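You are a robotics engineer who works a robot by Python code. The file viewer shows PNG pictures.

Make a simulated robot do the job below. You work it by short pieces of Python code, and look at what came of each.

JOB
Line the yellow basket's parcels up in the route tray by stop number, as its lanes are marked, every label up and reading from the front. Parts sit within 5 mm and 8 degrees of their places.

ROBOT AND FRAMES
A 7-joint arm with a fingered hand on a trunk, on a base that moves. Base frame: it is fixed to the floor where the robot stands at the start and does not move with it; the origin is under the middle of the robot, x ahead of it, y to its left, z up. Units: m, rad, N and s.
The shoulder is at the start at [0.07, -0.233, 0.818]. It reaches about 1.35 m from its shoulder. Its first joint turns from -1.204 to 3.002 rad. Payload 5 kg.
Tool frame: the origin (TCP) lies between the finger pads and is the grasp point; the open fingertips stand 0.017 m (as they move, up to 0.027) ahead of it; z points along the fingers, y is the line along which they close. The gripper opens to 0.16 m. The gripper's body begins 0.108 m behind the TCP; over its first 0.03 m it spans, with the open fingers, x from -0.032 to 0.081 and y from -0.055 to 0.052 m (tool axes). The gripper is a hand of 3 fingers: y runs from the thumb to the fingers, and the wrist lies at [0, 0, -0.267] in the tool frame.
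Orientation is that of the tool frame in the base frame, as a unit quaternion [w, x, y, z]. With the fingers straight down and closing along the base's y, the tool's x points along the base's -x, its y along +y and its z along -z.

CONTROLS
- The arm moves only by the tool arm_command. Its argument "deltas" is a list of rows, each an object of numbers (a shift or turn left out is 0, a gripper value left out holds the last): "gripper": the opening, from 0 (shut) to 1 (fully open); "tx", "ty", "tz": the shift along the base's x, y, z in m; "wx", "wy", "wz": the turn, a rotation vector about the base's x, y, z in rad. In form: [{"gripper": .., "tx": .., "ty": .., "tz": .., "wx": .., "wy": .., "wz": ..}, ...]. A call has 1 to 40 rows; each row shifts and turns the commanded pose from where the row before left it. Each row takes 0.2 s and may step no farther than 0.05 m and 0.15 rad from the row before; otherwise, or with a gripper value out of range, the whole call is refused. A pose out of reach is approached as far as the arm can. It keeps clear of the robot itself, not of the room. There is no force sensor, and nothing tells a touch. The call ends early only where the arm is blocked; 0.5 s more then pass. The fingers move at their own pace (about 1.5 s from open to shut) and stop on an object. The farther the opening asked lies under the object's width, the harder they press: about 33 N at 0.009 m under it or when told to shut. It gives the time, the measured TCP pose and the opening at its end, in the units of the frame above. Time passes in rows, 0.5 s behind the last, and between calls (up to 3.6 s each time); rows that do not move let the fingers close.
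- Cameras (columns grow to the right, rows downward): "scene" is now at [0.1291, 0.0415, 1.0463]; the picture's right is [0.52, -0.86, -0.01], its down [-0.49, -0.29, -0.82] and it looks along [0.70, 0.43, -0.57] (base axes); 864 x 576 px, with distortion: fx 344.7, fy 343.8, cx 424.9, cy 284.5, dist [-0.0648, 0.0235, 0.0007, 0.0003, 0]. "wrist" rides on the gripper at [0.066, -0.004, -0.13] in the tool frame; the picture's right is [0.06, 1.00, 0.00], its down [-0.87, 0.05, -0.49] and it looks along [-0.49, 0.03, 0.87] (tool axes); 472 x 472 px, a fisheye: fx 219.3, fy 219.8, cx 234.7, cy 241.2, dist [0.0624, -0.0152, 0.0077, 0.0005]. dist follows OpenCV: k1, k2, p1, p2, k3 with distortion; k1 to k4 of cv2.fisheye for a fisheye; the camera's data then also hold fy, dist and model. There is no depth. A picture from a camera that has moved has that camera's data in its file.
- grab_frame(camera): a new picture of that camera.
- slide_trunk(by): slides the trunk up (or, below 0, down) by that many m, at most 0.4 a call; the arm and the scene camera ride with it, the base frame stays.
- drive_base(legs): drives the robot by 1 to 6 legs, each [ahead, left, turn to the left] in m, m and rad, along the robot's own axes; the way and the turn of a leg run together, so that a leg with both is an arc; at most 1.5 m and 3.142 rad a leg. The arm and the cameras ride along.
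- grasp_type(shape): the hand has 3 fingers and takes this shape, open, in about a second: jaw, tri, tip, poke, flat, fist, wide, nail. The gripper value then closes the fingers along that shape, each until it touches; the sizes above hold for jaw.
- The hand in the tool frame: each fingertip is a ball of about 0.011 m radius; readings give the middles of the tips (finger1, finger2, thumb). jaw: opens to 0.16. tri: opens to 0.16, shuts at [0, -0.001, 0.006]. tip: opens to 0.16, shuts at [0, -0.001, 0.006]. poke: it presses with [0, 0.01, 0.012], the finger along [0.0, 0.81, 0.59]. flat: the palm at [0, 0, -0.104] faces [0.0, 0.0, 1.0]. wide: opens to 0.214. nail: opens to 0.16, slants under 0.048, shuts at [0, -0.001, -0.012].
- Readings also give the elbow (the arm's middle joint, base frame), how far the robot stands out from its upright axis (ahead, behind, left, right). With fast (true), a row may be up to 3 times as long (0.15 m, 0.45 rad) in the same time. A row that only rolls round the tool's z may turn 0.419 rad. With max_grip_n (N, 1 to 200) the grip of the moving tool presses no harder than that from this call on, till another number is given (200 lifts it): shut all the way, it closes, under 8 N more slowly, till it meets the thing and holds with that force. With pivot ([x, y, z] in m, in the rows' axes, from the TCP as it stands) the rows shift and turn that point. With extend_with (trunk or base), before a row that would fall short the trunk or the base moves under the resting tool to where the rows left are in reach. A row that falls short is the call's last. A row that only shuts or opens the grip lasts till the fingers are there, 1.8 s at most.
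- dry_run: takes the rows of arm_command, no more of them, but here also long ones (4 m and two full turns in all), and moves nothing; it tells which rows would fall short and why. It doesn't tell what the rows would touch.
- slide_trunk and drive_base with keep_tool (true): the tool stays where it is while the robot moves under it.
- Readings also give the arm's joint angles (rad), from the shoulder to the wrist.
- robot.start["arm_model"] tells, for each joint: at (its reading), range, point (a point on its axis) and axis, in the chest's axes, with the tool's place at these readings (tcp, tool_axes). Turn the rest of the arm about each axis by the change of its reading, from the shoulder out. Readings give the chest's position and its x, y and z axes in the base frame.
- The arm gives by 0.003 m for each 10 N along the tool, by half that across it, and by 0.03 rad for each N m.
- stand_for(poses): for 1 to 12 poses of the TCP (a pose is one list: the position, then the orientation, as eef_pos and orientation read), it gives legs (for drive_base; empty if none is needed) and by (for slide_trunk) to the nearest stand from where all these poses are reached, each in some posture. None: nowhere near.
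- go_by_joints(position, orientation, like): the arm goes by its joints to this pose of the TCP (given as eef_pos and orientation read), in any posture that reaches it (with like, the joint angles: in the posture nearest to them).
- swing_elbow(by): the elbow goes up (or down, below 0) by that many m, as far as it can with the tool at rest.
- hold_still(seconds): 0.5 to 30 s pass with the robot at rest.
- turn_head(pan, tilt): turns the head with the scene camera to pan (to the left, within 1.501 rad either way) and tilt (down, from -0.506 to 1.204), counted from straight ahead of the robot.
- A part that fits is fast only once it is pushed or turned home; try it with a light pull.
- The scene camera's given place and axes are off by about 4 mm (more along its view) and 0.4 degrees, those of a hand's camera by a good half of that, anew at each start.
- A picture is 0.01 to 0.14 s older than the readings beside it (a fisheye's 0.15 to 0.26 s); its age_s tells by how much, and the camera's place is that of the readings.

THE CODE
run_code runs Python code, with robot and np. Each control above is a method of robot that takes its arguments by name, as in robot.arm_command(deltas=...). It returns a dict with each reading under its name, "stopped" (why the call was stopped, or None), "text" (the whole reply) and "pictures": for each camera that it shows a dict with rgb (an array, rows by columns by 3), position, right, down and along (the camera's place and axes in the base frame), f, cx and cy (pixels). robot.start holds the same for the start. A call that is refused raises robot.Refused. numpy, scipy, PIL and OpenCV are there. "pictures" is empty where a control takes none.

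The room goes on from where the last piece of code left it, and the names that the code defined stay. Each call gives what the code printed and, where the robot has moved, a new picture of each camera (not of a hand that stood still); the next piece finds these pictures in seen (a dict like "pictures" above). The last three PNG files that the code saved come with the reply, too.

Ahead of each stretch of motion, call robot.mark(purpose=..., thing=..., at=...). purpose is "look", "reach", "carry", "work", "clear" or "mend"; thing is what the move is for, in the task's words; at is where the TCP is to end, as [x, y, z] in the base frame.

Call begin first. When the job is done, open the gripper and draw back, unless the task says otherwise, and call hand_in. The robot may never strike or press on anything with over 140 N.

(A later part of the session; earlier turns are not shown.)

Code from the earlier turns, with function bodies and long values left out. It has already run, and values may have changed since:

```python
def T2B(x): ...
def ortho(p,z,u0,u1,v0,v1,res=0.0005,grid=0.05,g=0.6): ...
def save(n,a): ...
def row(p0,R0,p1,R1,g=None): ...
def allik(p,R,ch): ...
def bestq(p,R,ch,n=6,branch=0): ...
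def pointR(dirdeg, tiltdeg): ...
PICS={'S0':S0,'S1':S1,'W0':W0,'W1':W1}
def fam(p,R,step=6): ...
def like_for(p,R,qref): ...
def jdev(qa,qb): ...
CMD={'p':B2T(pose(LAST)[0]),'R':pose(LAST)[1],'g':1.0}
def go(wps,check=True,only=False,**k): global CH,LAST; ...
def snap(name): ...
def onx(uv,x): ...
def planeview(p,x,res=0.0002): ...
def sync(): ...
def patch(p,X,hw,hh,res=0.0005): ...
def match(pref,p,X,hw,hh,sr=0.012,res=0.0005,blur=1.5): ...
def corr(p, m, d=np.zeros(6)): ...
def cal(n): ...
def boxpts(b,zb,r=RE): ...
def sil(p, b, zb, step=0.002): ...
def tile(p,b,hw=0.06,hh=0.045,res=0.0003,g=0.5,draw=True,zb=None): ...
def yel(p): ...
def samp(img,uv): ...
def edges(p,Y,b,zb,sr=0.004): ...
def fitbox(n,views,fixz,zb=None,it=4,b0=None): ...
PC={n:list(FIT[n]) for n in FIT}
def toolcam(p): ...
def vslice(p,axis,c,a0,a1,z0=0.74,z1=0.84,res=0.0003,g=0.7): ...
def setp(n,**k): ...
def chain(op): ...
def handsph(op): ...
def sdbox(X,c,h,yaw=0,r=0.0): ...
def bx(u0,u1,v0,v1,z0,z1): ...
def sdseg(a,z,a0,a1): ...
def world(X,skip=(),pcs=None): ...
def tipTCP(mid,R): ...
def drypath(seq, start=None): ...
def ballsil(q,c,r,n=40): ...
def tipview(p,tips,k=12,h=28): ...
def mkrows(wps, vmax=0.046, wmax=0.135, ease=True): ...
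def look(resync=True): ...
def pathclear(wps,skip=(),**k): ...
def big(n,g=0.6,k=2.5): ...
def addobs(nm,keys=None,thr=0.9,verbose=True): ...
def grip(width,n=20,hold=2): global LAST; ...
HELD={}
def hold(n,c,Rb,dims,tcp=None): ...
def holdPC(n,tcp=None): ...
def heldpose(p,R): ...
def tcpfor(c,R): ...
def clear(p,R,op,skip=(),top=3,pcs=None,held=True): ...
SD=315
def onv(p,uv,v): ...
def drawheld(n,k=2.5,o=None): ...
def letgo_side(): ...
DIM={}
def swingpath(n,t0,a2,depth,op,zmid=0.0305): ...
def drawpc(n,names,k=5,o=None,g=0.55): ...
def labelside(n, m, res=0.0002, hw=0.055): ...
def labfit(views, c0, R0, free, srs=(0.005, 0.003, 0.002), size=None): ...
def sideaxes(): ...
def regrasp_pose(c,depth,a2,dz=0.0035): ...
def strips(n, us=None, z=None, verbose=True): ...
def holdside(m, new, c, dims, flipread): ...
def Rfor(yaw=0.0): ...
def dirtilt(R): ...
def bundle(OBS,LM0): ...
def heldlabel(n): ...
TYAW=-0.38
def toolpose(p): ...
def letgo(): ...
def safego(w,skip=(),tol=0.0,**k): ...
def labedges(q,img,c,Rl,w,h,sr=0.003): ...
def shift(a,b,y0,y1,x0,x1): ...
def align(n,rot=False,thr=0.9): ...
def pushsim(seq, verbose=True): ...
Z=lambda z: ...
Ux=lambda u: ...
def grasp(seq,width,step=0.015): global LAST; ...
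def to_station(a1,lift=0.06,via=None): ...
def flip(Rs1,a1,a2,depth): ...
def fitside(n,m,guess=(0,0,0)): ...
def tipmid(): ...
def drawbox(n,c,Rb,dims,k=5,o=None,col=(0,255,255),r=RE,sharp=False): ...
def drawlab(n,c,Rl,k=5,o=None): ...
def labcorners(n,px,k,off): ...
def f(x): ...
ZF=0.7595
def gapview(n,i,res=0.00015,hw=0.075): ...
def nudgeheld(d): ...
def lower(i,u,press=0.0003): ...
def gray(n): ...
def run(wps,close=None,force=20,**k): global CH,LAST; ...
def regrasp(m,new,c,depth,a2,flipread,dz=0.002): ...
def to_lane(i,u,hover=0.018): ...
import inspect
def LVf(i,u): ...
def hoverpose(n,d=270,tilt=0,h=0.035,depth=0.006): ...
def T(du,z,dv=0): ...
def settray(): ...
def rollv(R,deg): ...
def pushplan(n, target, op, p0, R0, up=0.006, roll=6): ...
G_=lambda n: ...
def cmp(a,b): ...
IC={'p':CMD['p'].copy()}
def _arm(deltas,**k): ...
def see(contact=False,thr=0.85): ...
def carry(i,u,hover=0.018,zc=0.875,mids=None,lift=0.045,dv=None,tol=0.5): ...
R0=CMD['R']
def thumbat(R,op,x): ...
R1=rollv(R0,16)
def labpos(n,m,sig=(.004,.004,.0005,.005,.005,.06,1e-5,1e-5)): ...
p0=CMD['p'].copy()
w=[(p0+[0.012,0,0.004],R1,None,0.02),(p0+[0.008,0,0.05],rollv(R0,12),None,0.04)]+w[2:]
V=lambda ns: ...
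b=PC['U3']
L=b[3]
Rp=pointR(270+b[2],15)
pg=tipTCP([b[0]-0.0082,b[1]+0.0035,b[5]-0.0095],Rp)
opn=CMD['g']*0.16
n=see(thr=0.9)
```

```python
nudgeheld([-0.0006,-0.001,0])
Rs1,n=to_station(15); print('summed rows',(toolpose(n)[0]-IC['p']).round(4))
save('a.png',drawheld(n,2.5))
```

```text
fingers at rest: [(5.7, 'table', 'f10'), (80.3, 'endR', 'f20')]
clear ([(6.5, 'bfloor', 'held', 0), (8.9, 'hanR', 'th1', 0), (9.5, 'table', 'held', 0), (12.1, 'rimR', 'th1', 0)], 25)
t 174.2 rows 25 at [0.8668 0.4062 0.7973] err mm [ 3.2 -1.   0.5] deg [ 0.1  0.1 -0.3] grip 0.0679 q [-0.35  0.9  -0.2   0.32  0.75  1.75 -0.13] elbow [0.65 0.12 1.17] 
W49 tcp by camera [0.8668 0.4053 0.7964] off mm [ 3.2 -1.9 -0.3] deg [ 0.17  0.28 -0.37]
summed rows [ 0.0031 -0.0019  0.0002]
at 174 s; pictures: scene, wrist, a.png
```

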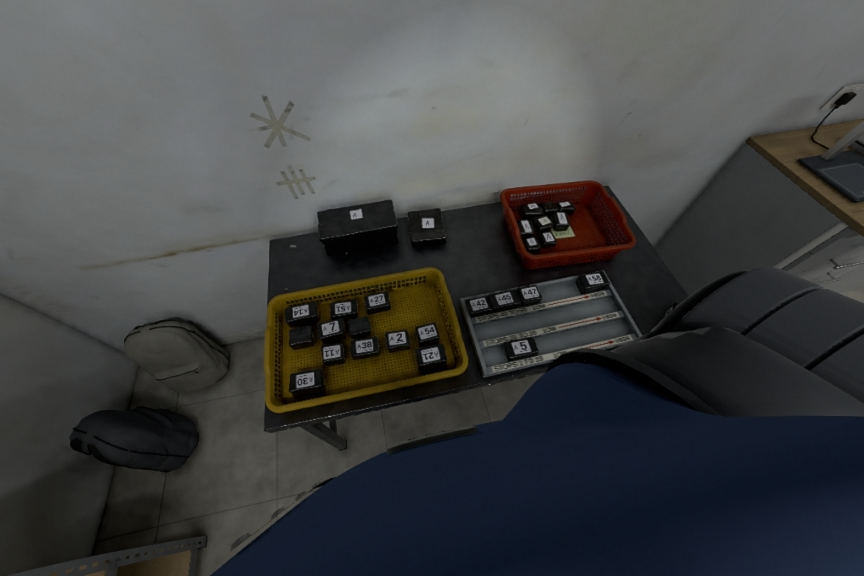

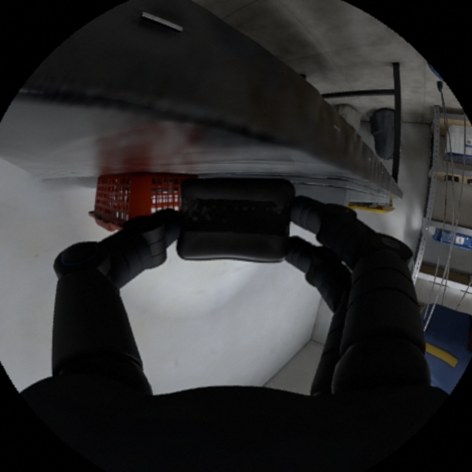

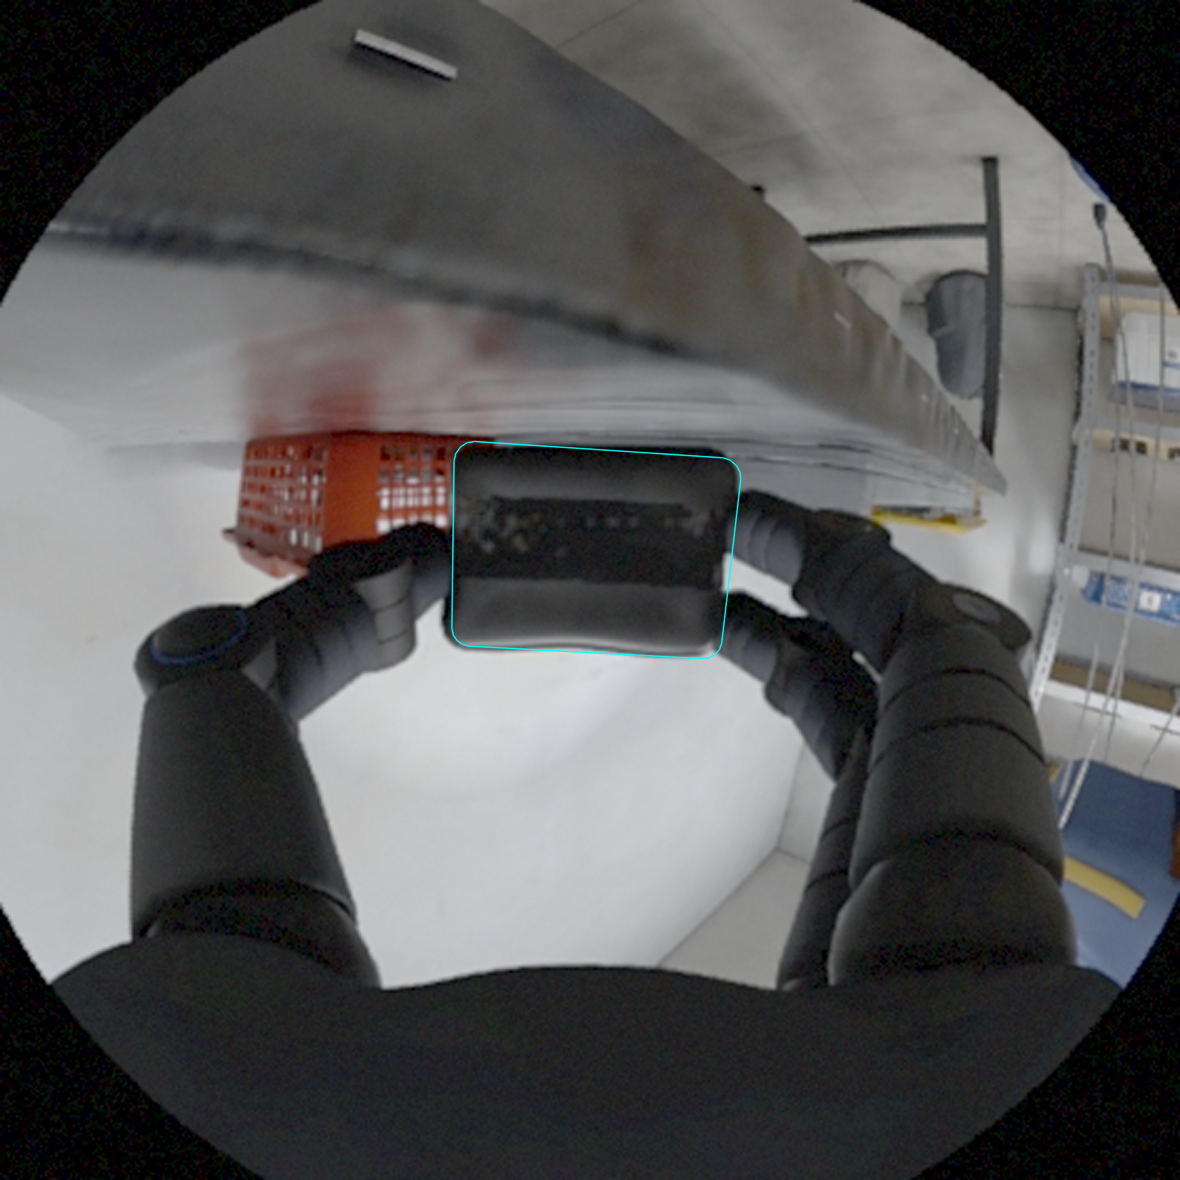

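```python
n=flip(Rs1,15,69,0.0095); c,Rl=fitside(n,'U3')
save('a.png',big(n,0.55,2.5)); save('b.png',labelside(n,'U3'))
```

```text
t 175.0 rows 3 at [0.8668 0.4071 0.7834] err mm [0.1 1.8 1.1] deg [-0.3  0.2  0.4] grip 0.0678 q [-0.33  0.91 -0.26  0.3   0.58  1.74 -0.31] elbow [0.66 0.12 1.17] 
W50 tcp by camera [0.8679 0.4063 0.7833] off mm [1.1 1.  1. ] deg [-0.33  0.17  0.21]
t 176.9 grip 0.0926 tips [[0.0155, 0.0567, 0.0065], [-0.0156, 0.0568, 0.0067], [0.0002, -0.0584, 0.0046]] 
clear ([(3.4, 'table', 'f20', 19), (4.1, 58, 'wrist', 19), (5.5, 'endR', 'palm', 19), (6.8, 'red', 'wrist', 19)], 20)
t 183.9 rows 20 at [0.8532 0.419  0.7806] err mm [-3.2  1.   0. ] deg [-0.3  0.2 -0.1] grip 0.0927 q [ 1.02  0.92 -2.4   1.   -1.46 -0.08 -0.27] elbow [0.58 0.49 1.31] 
W51 tcp by camera [0.8526 0.4194 0.78  ] off mm [-3.8  1.5 -0.6] deg [-0.35  0.11  0.02]
label off (side, up, nearer) mm [-0.9 -2.3  0.1] centre [0.851  0.4236 0.7742] turn [-0.   0.2  0.9] [[12, 12, 12, 12]]
at 184 s; pictures: scene, wrist, a.png, b.png
```

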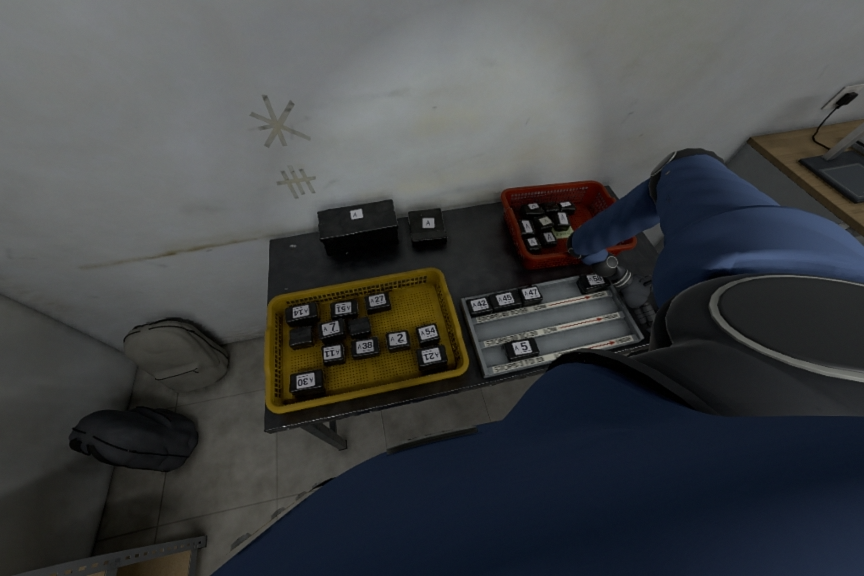

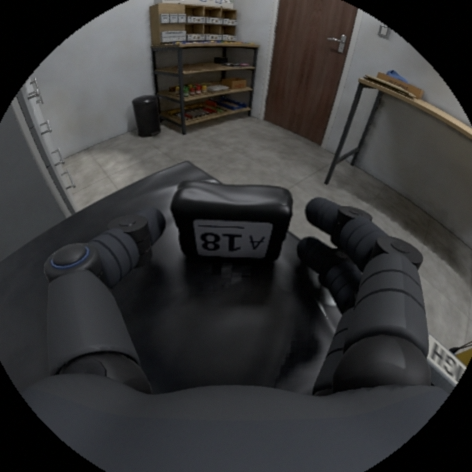

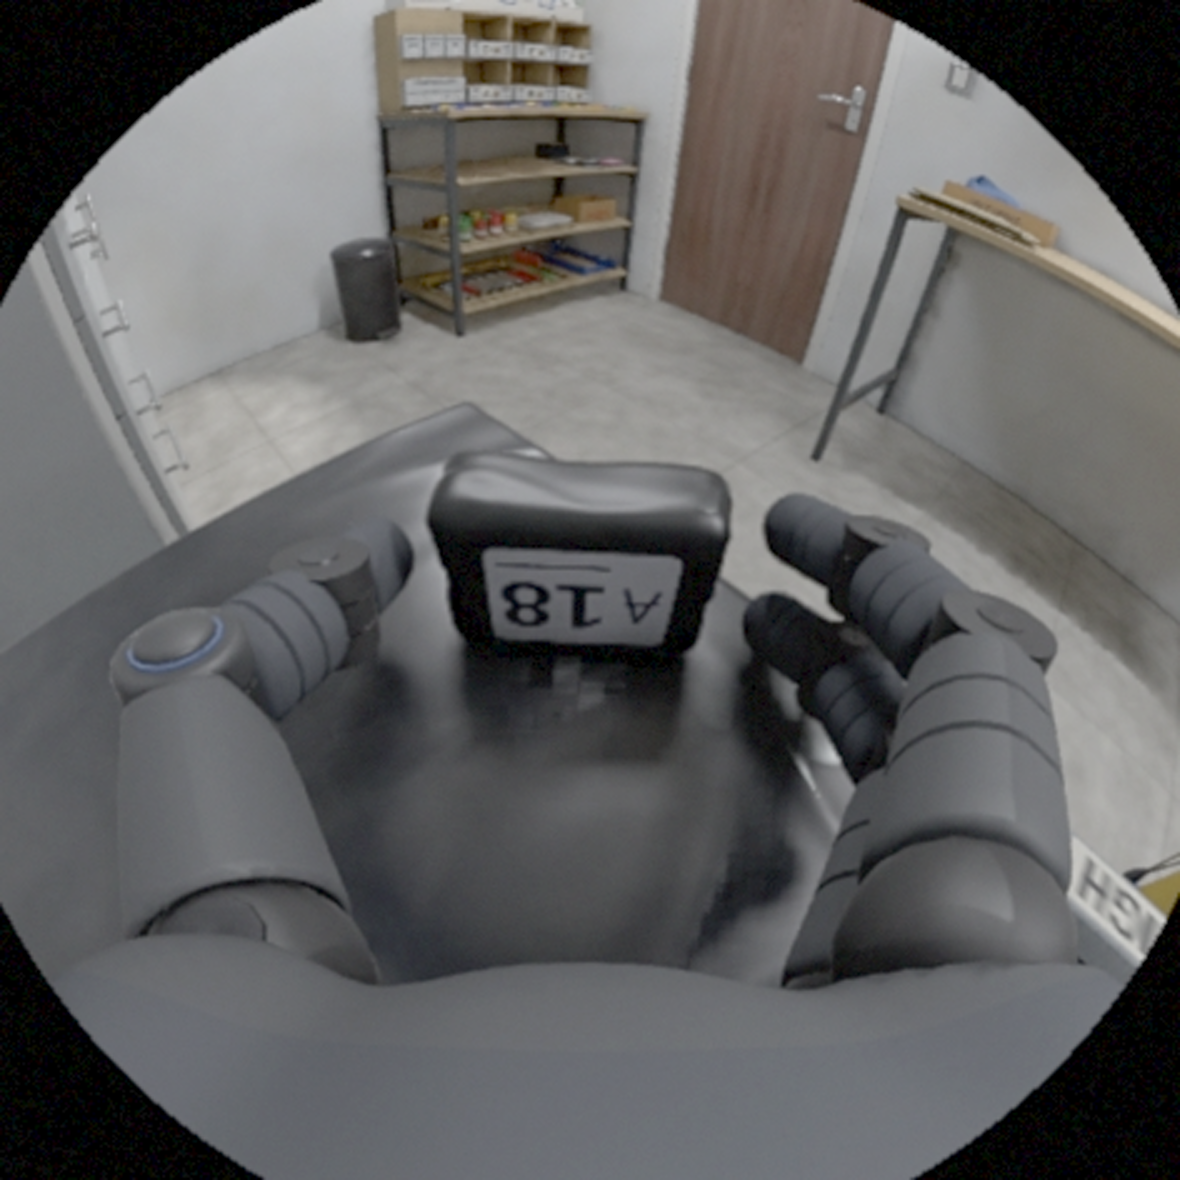

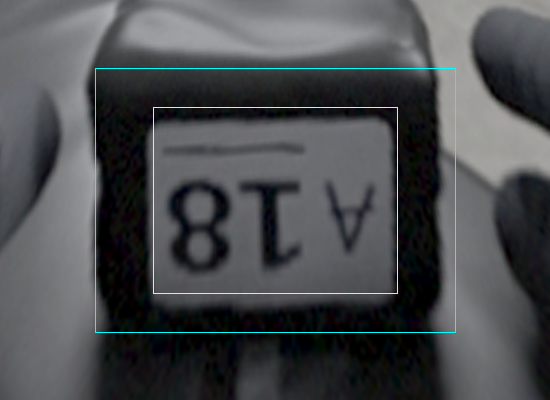

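```python
DIM['U3']=(0.0715,0.053,0.0305)
n=regrasp('U3',18,c,0.0095,69,True); HELD['dims'][0]+=0.0015
heldlabel(n); save('a.png',drawheld(n,3.5))
print(clear(tcpfor([0.655,LVf(0,0.655),ZF+0.01525],Rfor(TYAW)),Rfor(TYAW),0.079,held=False,top=4))
```

```text
to go mm [1.3 1.3 0.6]
t 185.5 rows 4 at [0.854  0.4206 0.7814] grip 0.0683 tips [[15.4, 46.1, 5.9], [-15.0, 46.4, 5.7], [0.0, -44.5, 4.6]] q [ 1.02  0.92 -2.4   1.   -1.46 -0.08 -0.28] 
W52 tcp by camera [0.8536 0.4207 0.7812] off mm [-0.3  0.   0.7] deg [-0.35  0.15 -0.02]
label off (side, up, nearer) mm [-0.1 -1.3  1.5] centre [0.85   0.4247 0.7752] turn [ 0.  -0.2  0.8] [[12, 12, 12, 12]]
held 18 centre in tool mm [-1.5 -0.3 11.2] dims [0.0713 0.053  0.0305]
label at [0.8499 0.4248 0.7754] off model mm [-0.1  0.1 -0.5] turn deg [-85.7 -34.5  35.7] [[12, 11, 1, 12]]
[(-1.1, 'div1', 'f10'), (2.1, 'endR', 'th0'), (3.2, 'trayfloor', 'f10'), (12.1, 'div2', 'f20')]
at 185 s; pictures: scene, wrist, a.png
```

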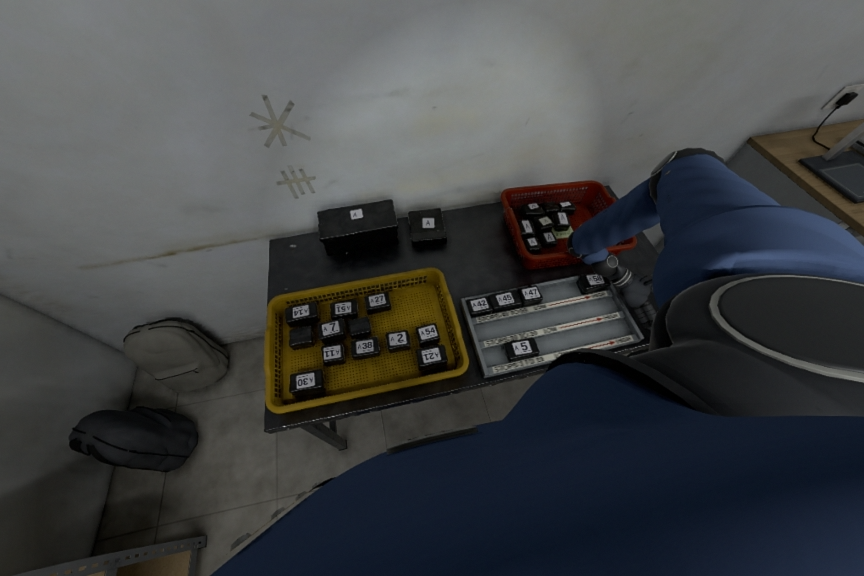

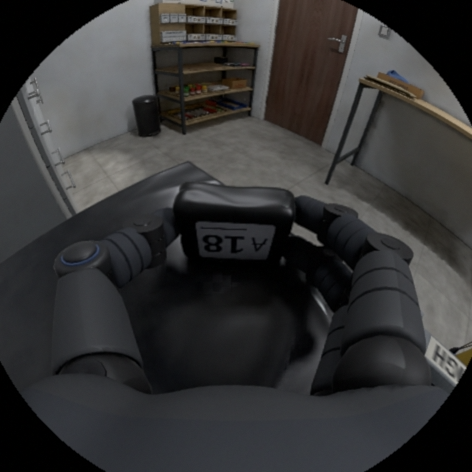

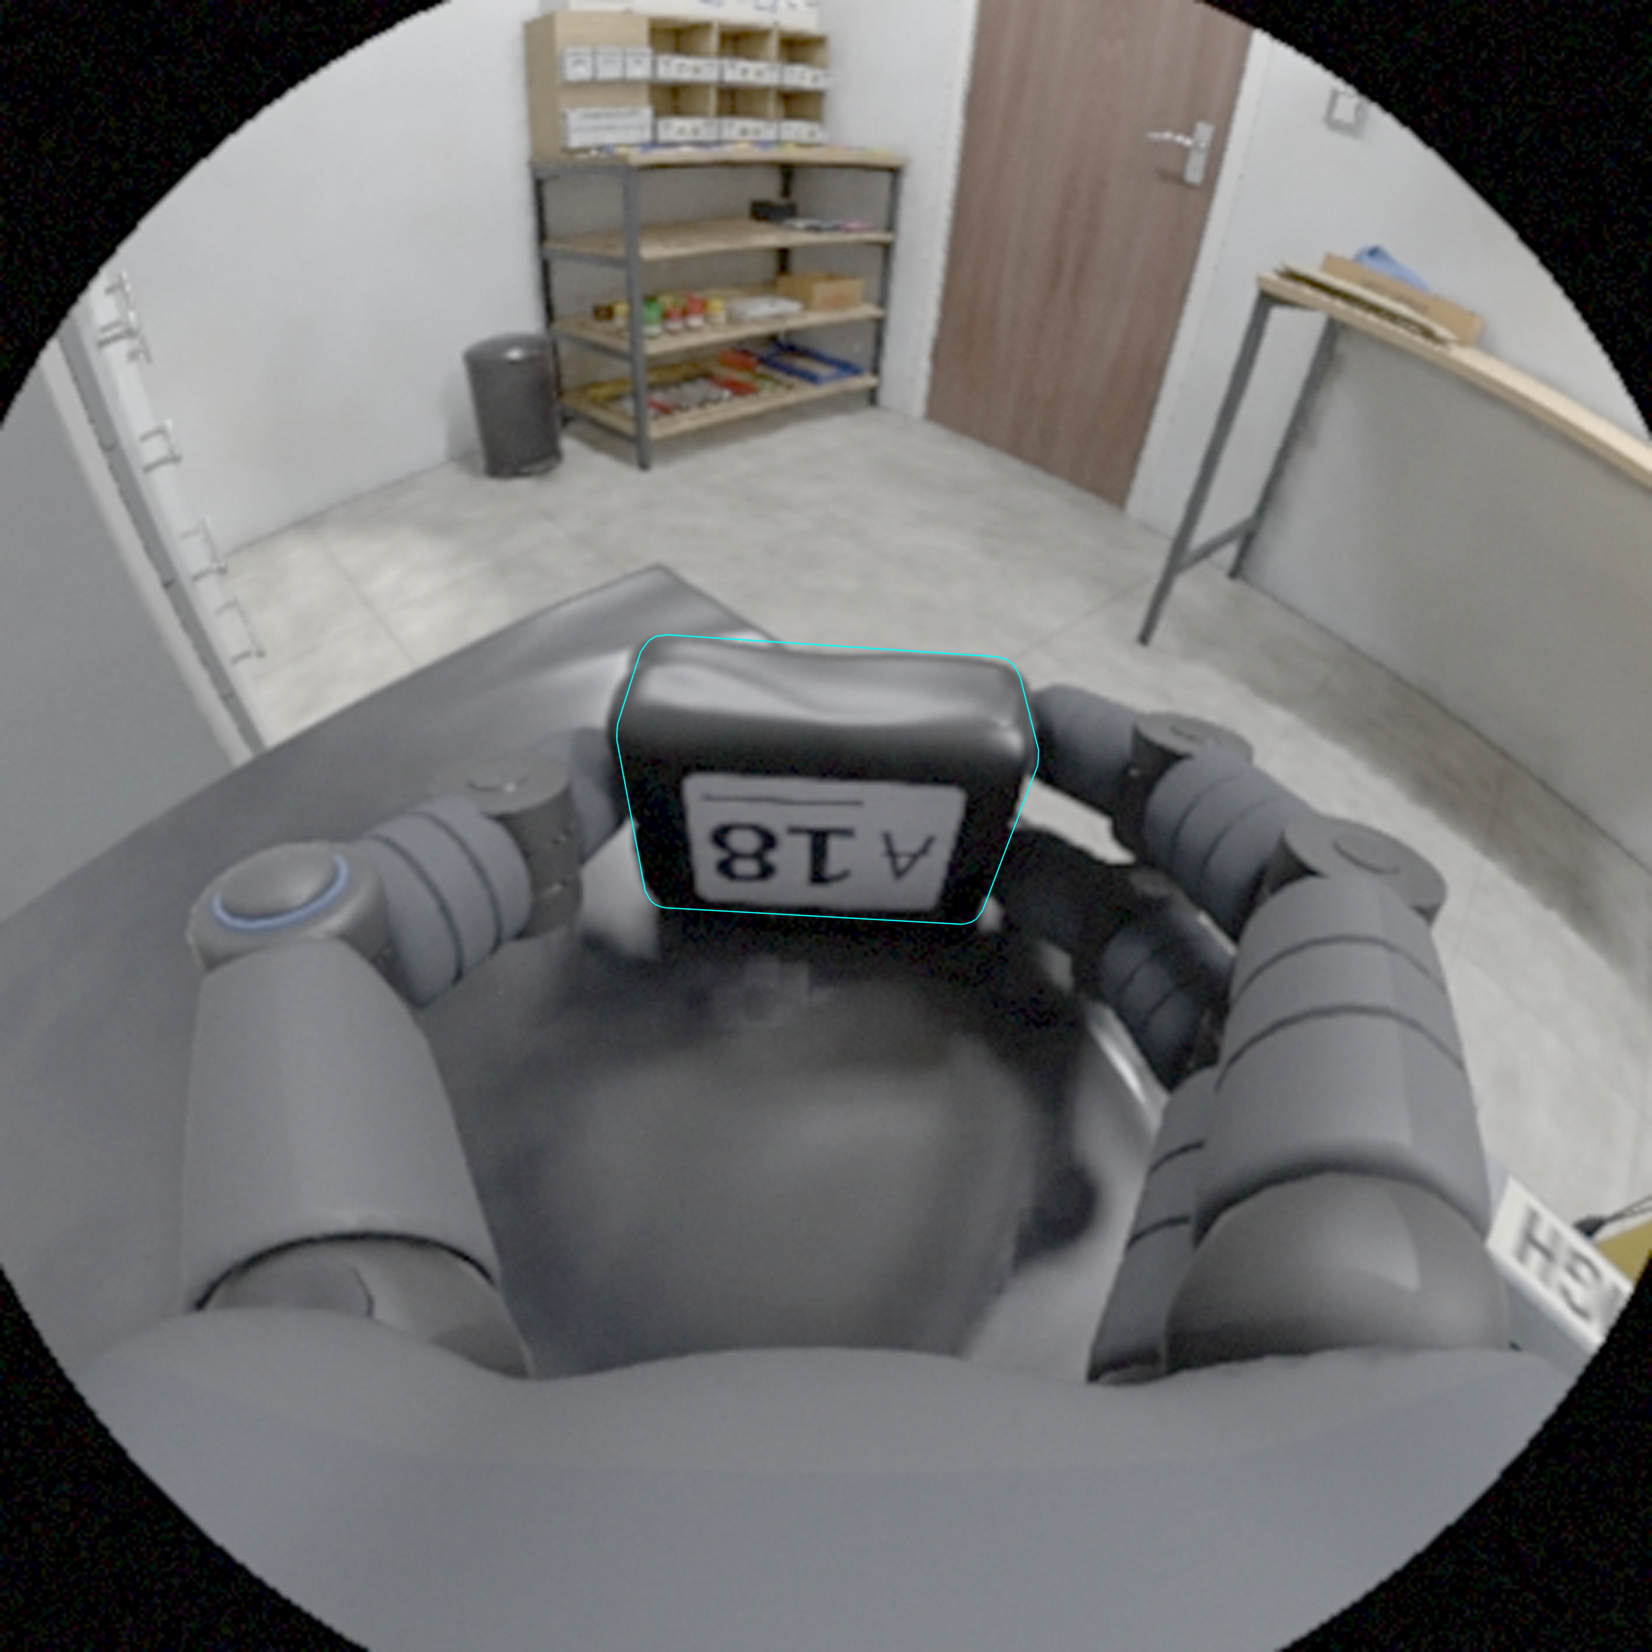

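```python
i,u=0,0.650
Rf=Rfor(TYAW); d,t=dirtilt(Rf); pf=tcpfor([u,LVf(i,u),ZF+HELD['dims'][2]/2],Rf); p0=CMD['p'].copy(); print(d,t,pf)
w=[(p0+[0,0,0.025],pointR(SD,66),None,0.02),(p0+[-0.04,0.005,0.07],pointR(SD-8,42),None),(np.array([0.72,0.425,0.858]),pointR(287,5),None),(pf+[0.012,0,0.052],pointR(d+2,t+3),None),(pf+Z(0.019),Rf,None,0.02)]
print(pathclear(w)); print(go(w,only=True))
```

```text
270.0 -20.9 [0.6497 0.4211 0.7847]
([(5.3, 'table', 'held', 0), (6.7, 'div1', 'held', 17), (8.3, 'div2', 'held', 17), (10.6, 'red', 'wrist', 0)], 18)
every row is in reach
at 185 s; pictures: scene, wrist
```

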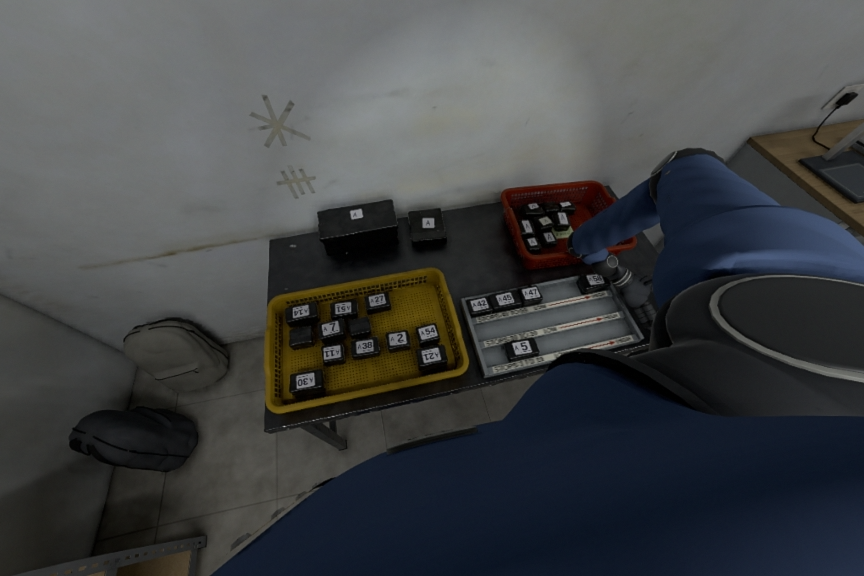

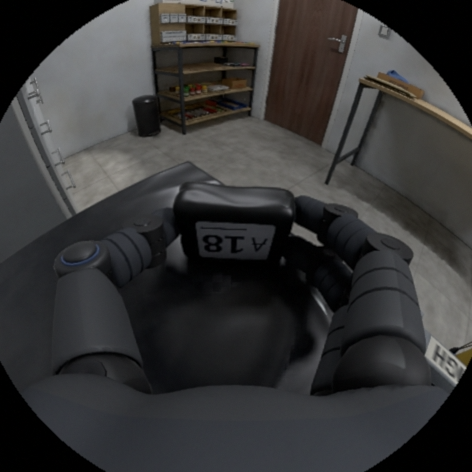

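```python
robot.mark(purpose='carry',thing='parcel 18',at=T2B(pf).round(3).tolist())
safego(w); n=see(); heldlabel(n)
save('a.png',drawheld(n,3.5)); save('b.png',gapview(n,0,hw=0.11))
```

```text
clear ([(5.3, 'table', 'held', 0), (6.7, 'div1', 'held', 17), (8.3, 'div2', 'held', 17), (10.6, 'red', 'wrist', 0)], 18)
t 189.6 rows 18 at [0.6498 0.4198 0.805 ] err mm [ 0.2 -1.3  1.3] deg [-0.1 -0.3 -0.5] grip 0.0681 q [ 1.08  1.75 -2.29  1.97 -0.   -0.35  0.07] elbow [0.77 0.15 1.53] 
W53 tcp by camera [0.6488 0.4201 0.8051] off mm [-0.9 -1.   1.5] deg [-0.07 -0.2  -0.39]
W53  ('LOW', 0) 0.88 [ 0.1 -1.5]; ('arrow', 0) 0.87 [-0.9 -1.5]; ('R', 2) 0.89 [-1.6 -2.4];
aligned by mm [1.  1.  0.8] with 3 marks, rms px 0.1
   aligned - summed rows mm [0.2 0.5 3.5]  reading - summed rows [ 0.3 -0.8  2.6]  aligned - aim [ 0.1 -0.1  2.3]
label at [0.6495 0.4268 0.8113] off model mm [0.4 1.4 0.8] turn deg [-0.5 -0.6 -0.1] [[3, 7, 1, 12]]
held centre [0.6502 0.4264 0.796 ] off lane middle mm -0.1 bottom over divider mm 8.2
at 190 s; pictures: scene, wrist, a.png, b.png
```

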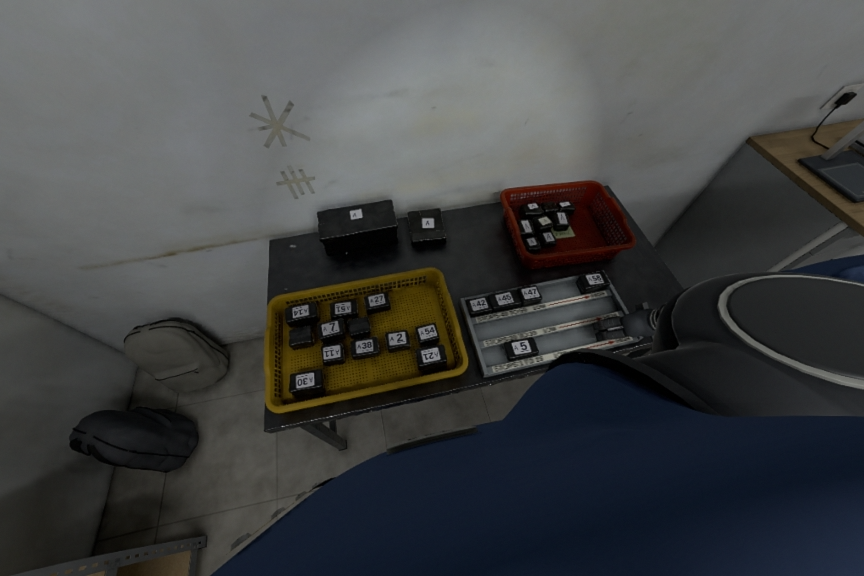

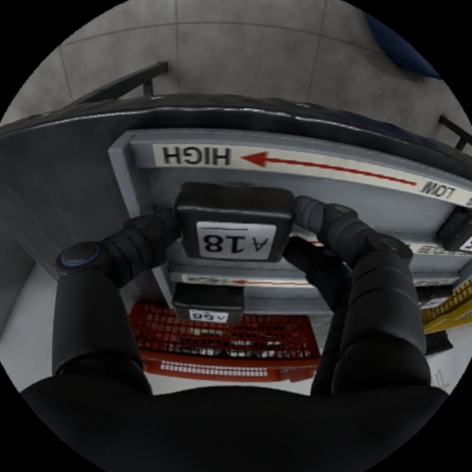

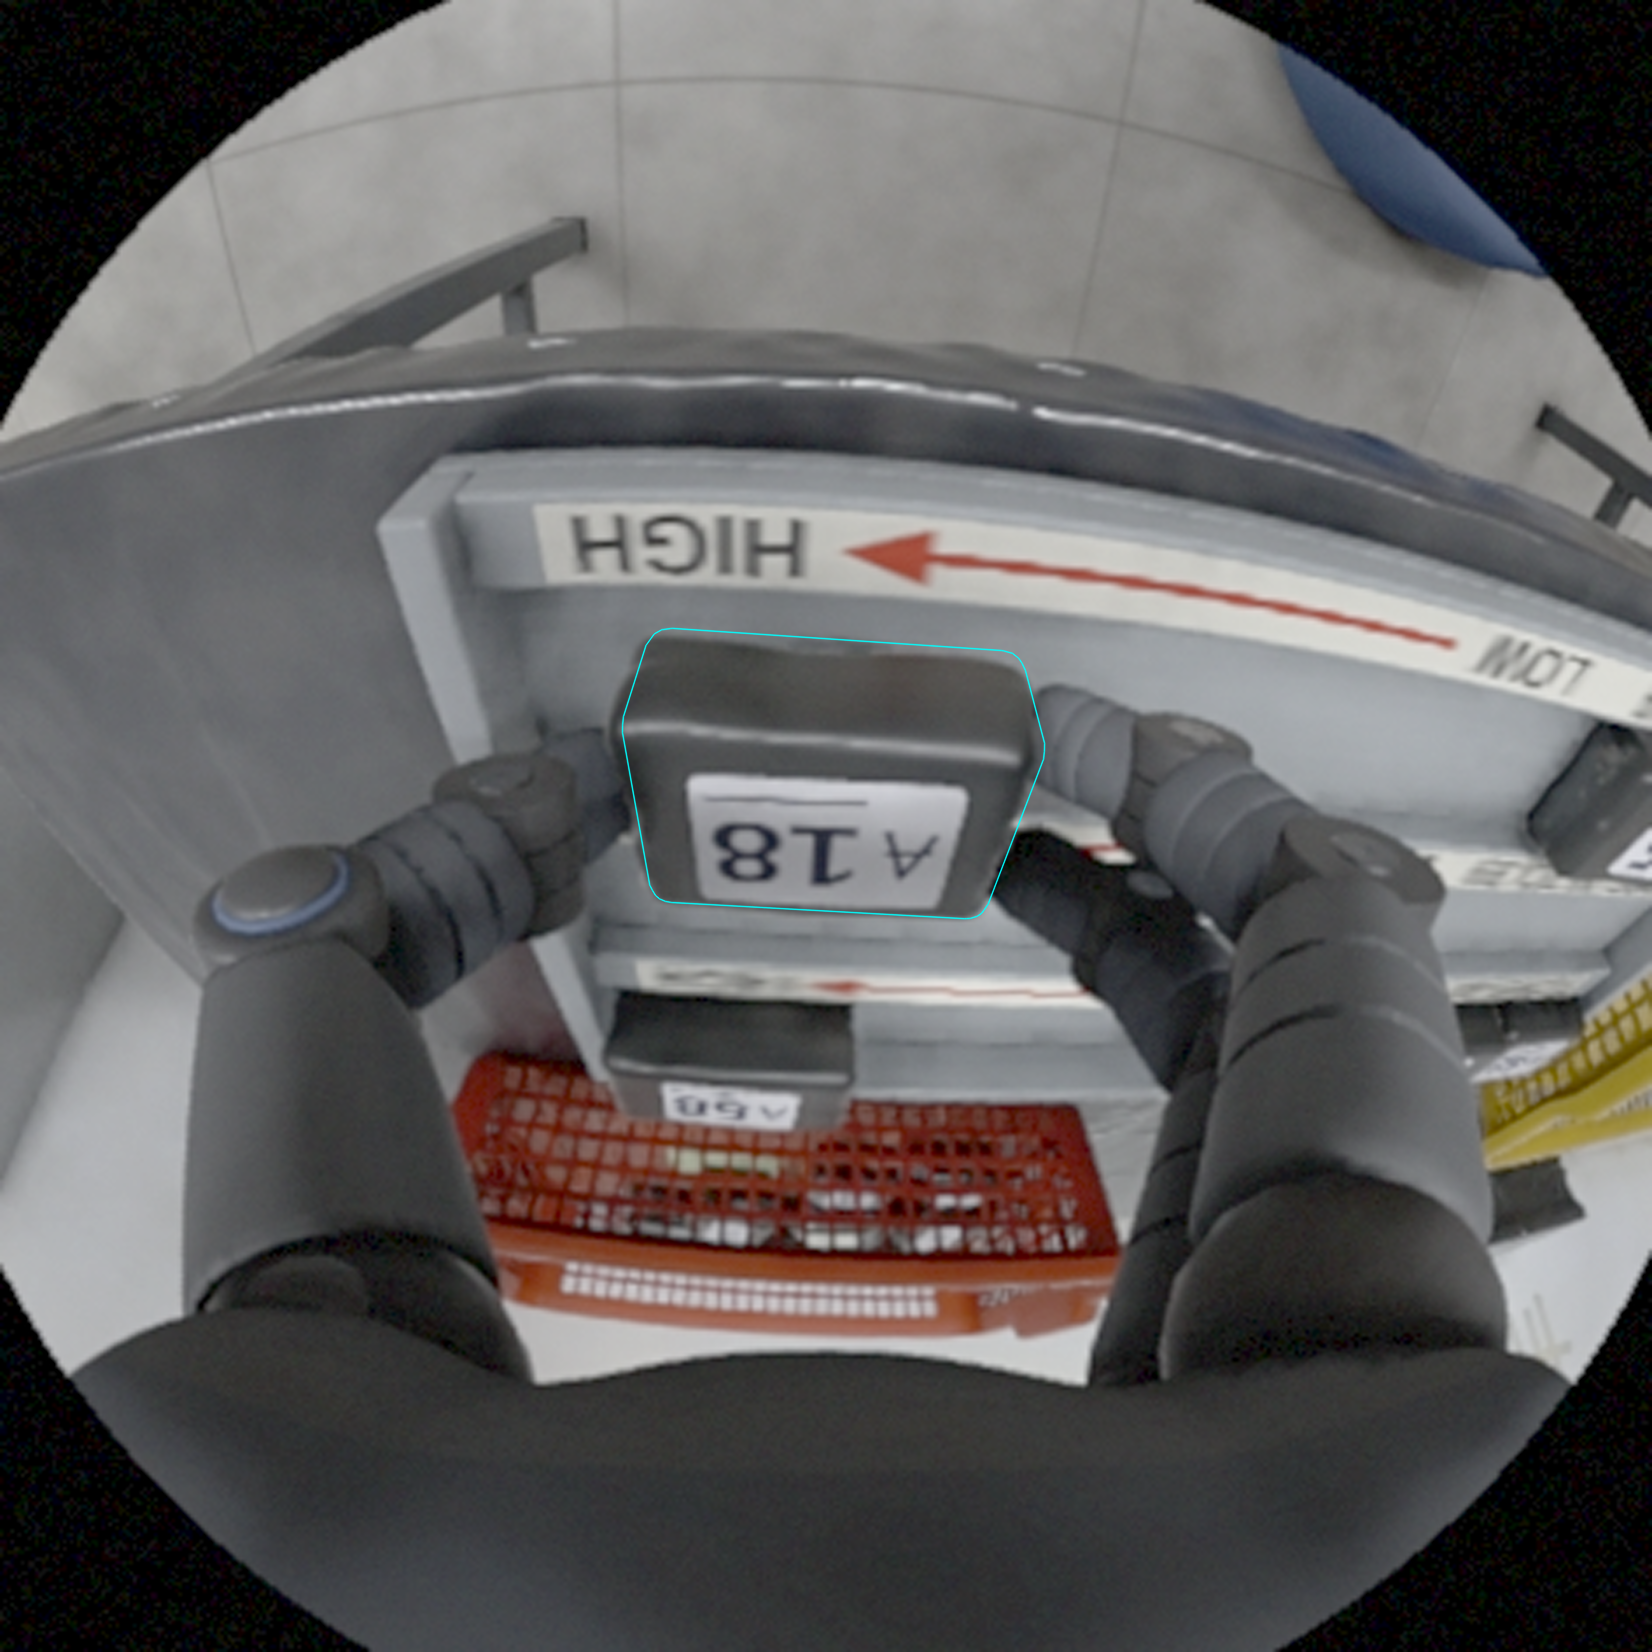

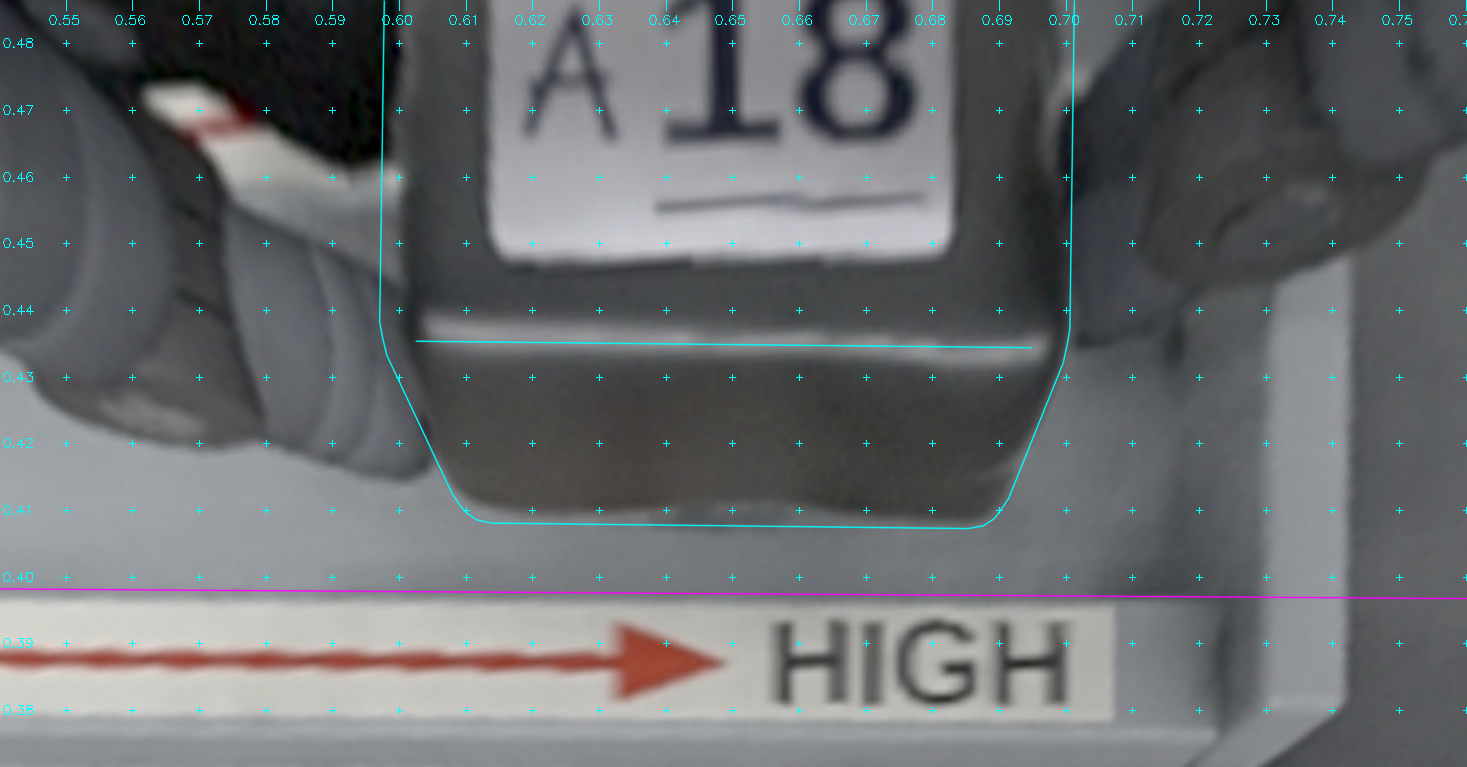

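```python
TU1=0.7230; settray()
lower(0,0.650,press=-0.0005); n=see(contact=True); heldlabel(n)
save('b.png',gapview(n,0,hw=0.11))
```

```text
to go mm [ -0.1   0.1 -20.8]
([(-0.9, 'div1', 'f10', 3), (0.5, 'trayfloor', 'held', 3), (3.8, 'div2', 'held', 2), (10.0, 'table', 'held', 3)], 4)
t 190.6 rows 4 at [0.6497 0.4212 0.7851] grip 0.0681 tips [[14.9, 44.8, 5.7], [-14.8, 44.5, 5.8], [0.0, -44.5, 4.6]] q [ 0.97  1.69 -2.25  1.92  0.08 -0.33  0.09] 
W54 tcp by camera [0.6484 0.4197 0.7842] off mm [-1.3 -1.4 -0.9] deg [0.09 0.58 0.05]
W54  ('arrow', 0) 0.95 [-0.5 -1.9]; ('R', 2) 0.88 [-2.  -5.8];
aligned by mm [0.7 0.7 1.8] with 2 marks, rms px 0.23
   aligned - summed rows mm [-0.4 -0.2  4.4]  reading - summed rows [0.2 0.5 3.5]  aligned - aim [-0.6 -0.7  0.9]
label at [0.6489 0.4264 0.7913] off model mm [0.1 1.3 1.8] turn deg [-0.   0.4  0.5] [[3, 9, 7, 12]]
held centre [0.6493 0.4258 0.7761] off lane middle mm -0.7 bottom over divider mm -11.7
at 191 s; pictures: scene, wrist, b.png
```

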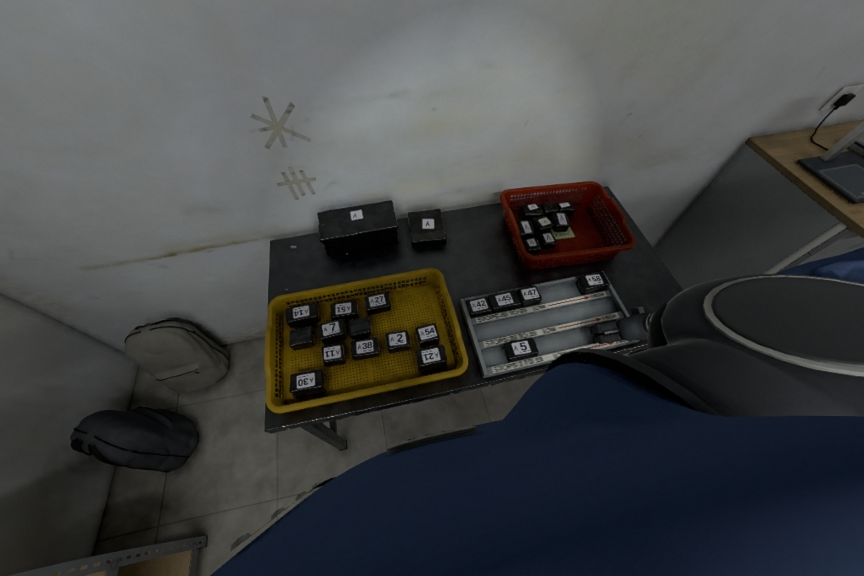

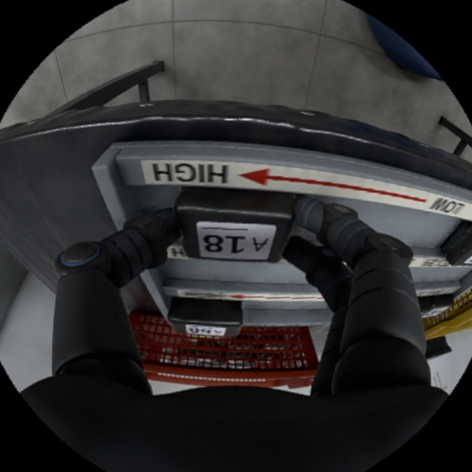

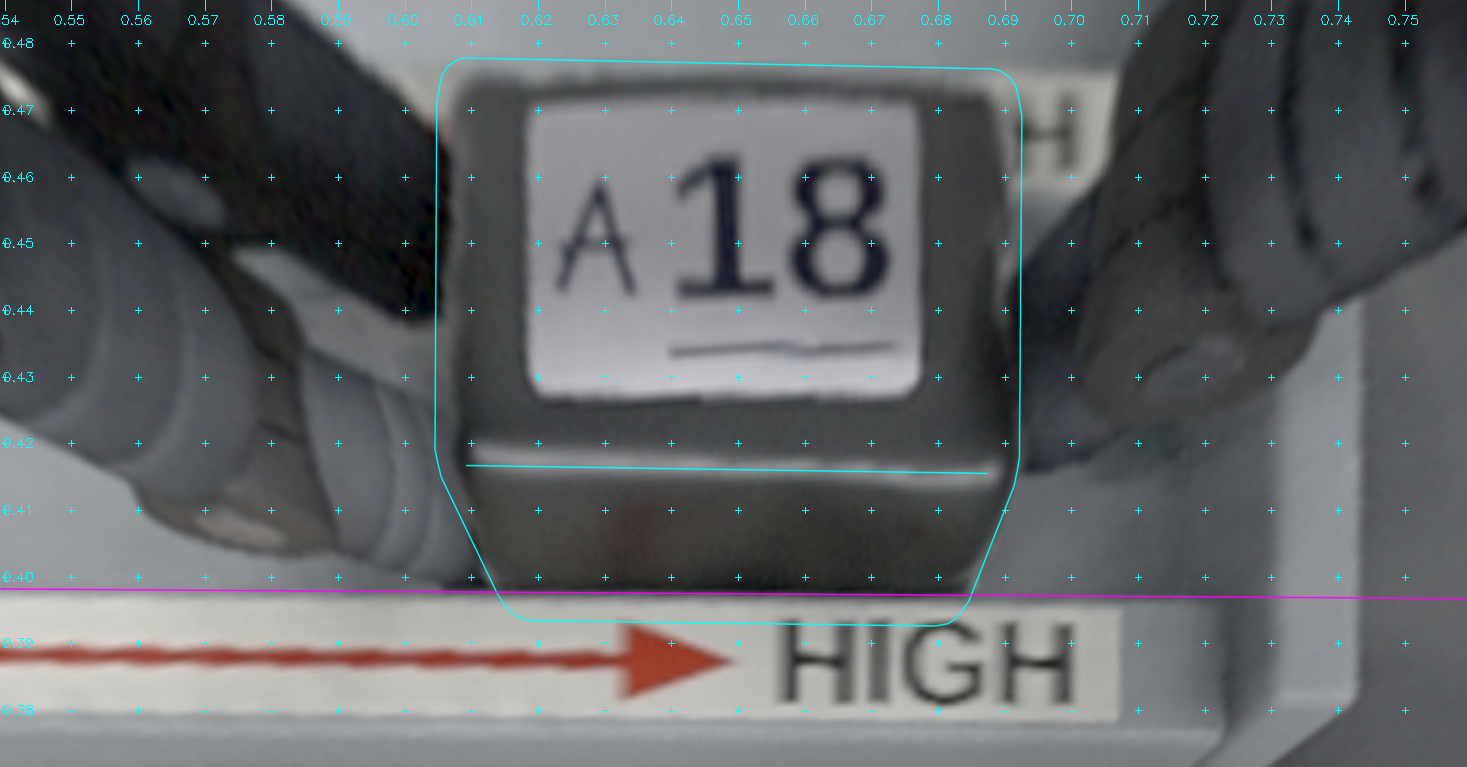

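```python
am=robot.start['arm_model']; print([np.round(j['range'],2).tolist() for j in (am['joints'] if 'joints' in am else am)])
def dq(seq):
    p0,R0=CMD['p'],CMD['R']; rows=[]
    for p,d,t in seq:
        R=pointR(d,t); rows.append(row(T2B(p0),R0,T2B(p),R)); p0,R0=np.array(p),R
    r=robot.dry_run(deltas=rows); return r['text'].split('\nfingertips')[0]
for d,m in((180,225),(360,315)):
    print(d,dq([((0.62,0.43,0.86),270,-15),((0.3,0.5,0.88),m,0),((0.024,0.535,0.83),d,0),((0.024,0.535,0.79),d,0),((0.024,0.535,0.88),d,0),((0.288,0.43,0.88),d,0),((0.288,0.43,0.795),d,0),((0.288,0.43,0.88),d,0),((-0.163,0.608,0.88),d,0),((-0.163,0.608,0.79),d,0),((-0.163,0.608,0.88),d,0),((0.45,0.43,0.88),d,0),((0.45,0.43,0.8),d,0),((0.52,0.43,0.79),d,0),((0.6,0.587,0.8),d,0)]))
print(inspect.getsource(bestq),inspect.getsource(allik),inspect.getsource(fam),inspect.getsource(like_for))
```

```text
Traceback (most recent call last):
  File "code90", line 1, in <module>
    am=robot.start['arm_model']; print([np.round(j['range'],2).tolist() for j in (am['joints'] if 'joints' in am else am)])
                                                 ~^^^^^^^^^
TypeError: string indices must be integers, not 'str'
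at 191 s; pictures: none, as the robot has not moved
```

```python
am=robot.start['arm_model']; print({k:(v if k=='range' else '') for k,v in am.items()})
def dq(seq):
    p0,R0=CMD['p'],CMD['R']; rows=[]
    for p,d,t in seq:
        R=pointR(d,t); rows.append(row(T2B(p0),R0,T2B(p),R)); p0,R0=np.array(p),R
    r=robot.dry_run(deltas=rows); return r['text'].split('\nfingertips')[0]
for d,m in((180,225),(360,315)):
    print(d,dq([((0.62,0.43,0.86),270,-15),((0.3,0.5,0.88),m,0),((0.024,0.535,0.83),d,0),((0.024,0.535,0.79),d,0),((0.024,0.535,0.88),d,0),((0.288,0.43,0.88),d,0),((0.288,0.43,0.795),d,0),((0.288,0.43,0.88),d,0),((-0.163,0.608,0.88),d,0),((-0.163,0.608,0.79),d,0),((-0.163,0.608,0.88),d,0),((0.45,0.43,0.88),d,0),((0.45,0.43,0.8),d,0),((0.52,0.43,0.79),d,0),((0.6,0.587,0.8),d,0)]))
```

```text
{'at': '', 'range': [[-1.15192, 2.96706], [-0.40143, 2.56563], [-2.56563, 2.56563], [0.03491, 2.51327], [-1.46608, 1.46608], [-2.00713, 2.00713], [-3.00197, 3.00197]], 'point': '', 'axis': '', 'slides': '', 'tcp': '', 'tool_axes': ''}
180 would fall short: row 5, 6, 9, 10, 11, 12 (row 5: joint 5, 7 at its end (1 is at the shoulder); short by 0.057 m and 0.0 rad; another posture of the arm reaches the last pose; with extend_with the robot looks for a place from which the rows are in reach)
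360 every row is in reach
at 191 s; pictures: scene, wrist
```

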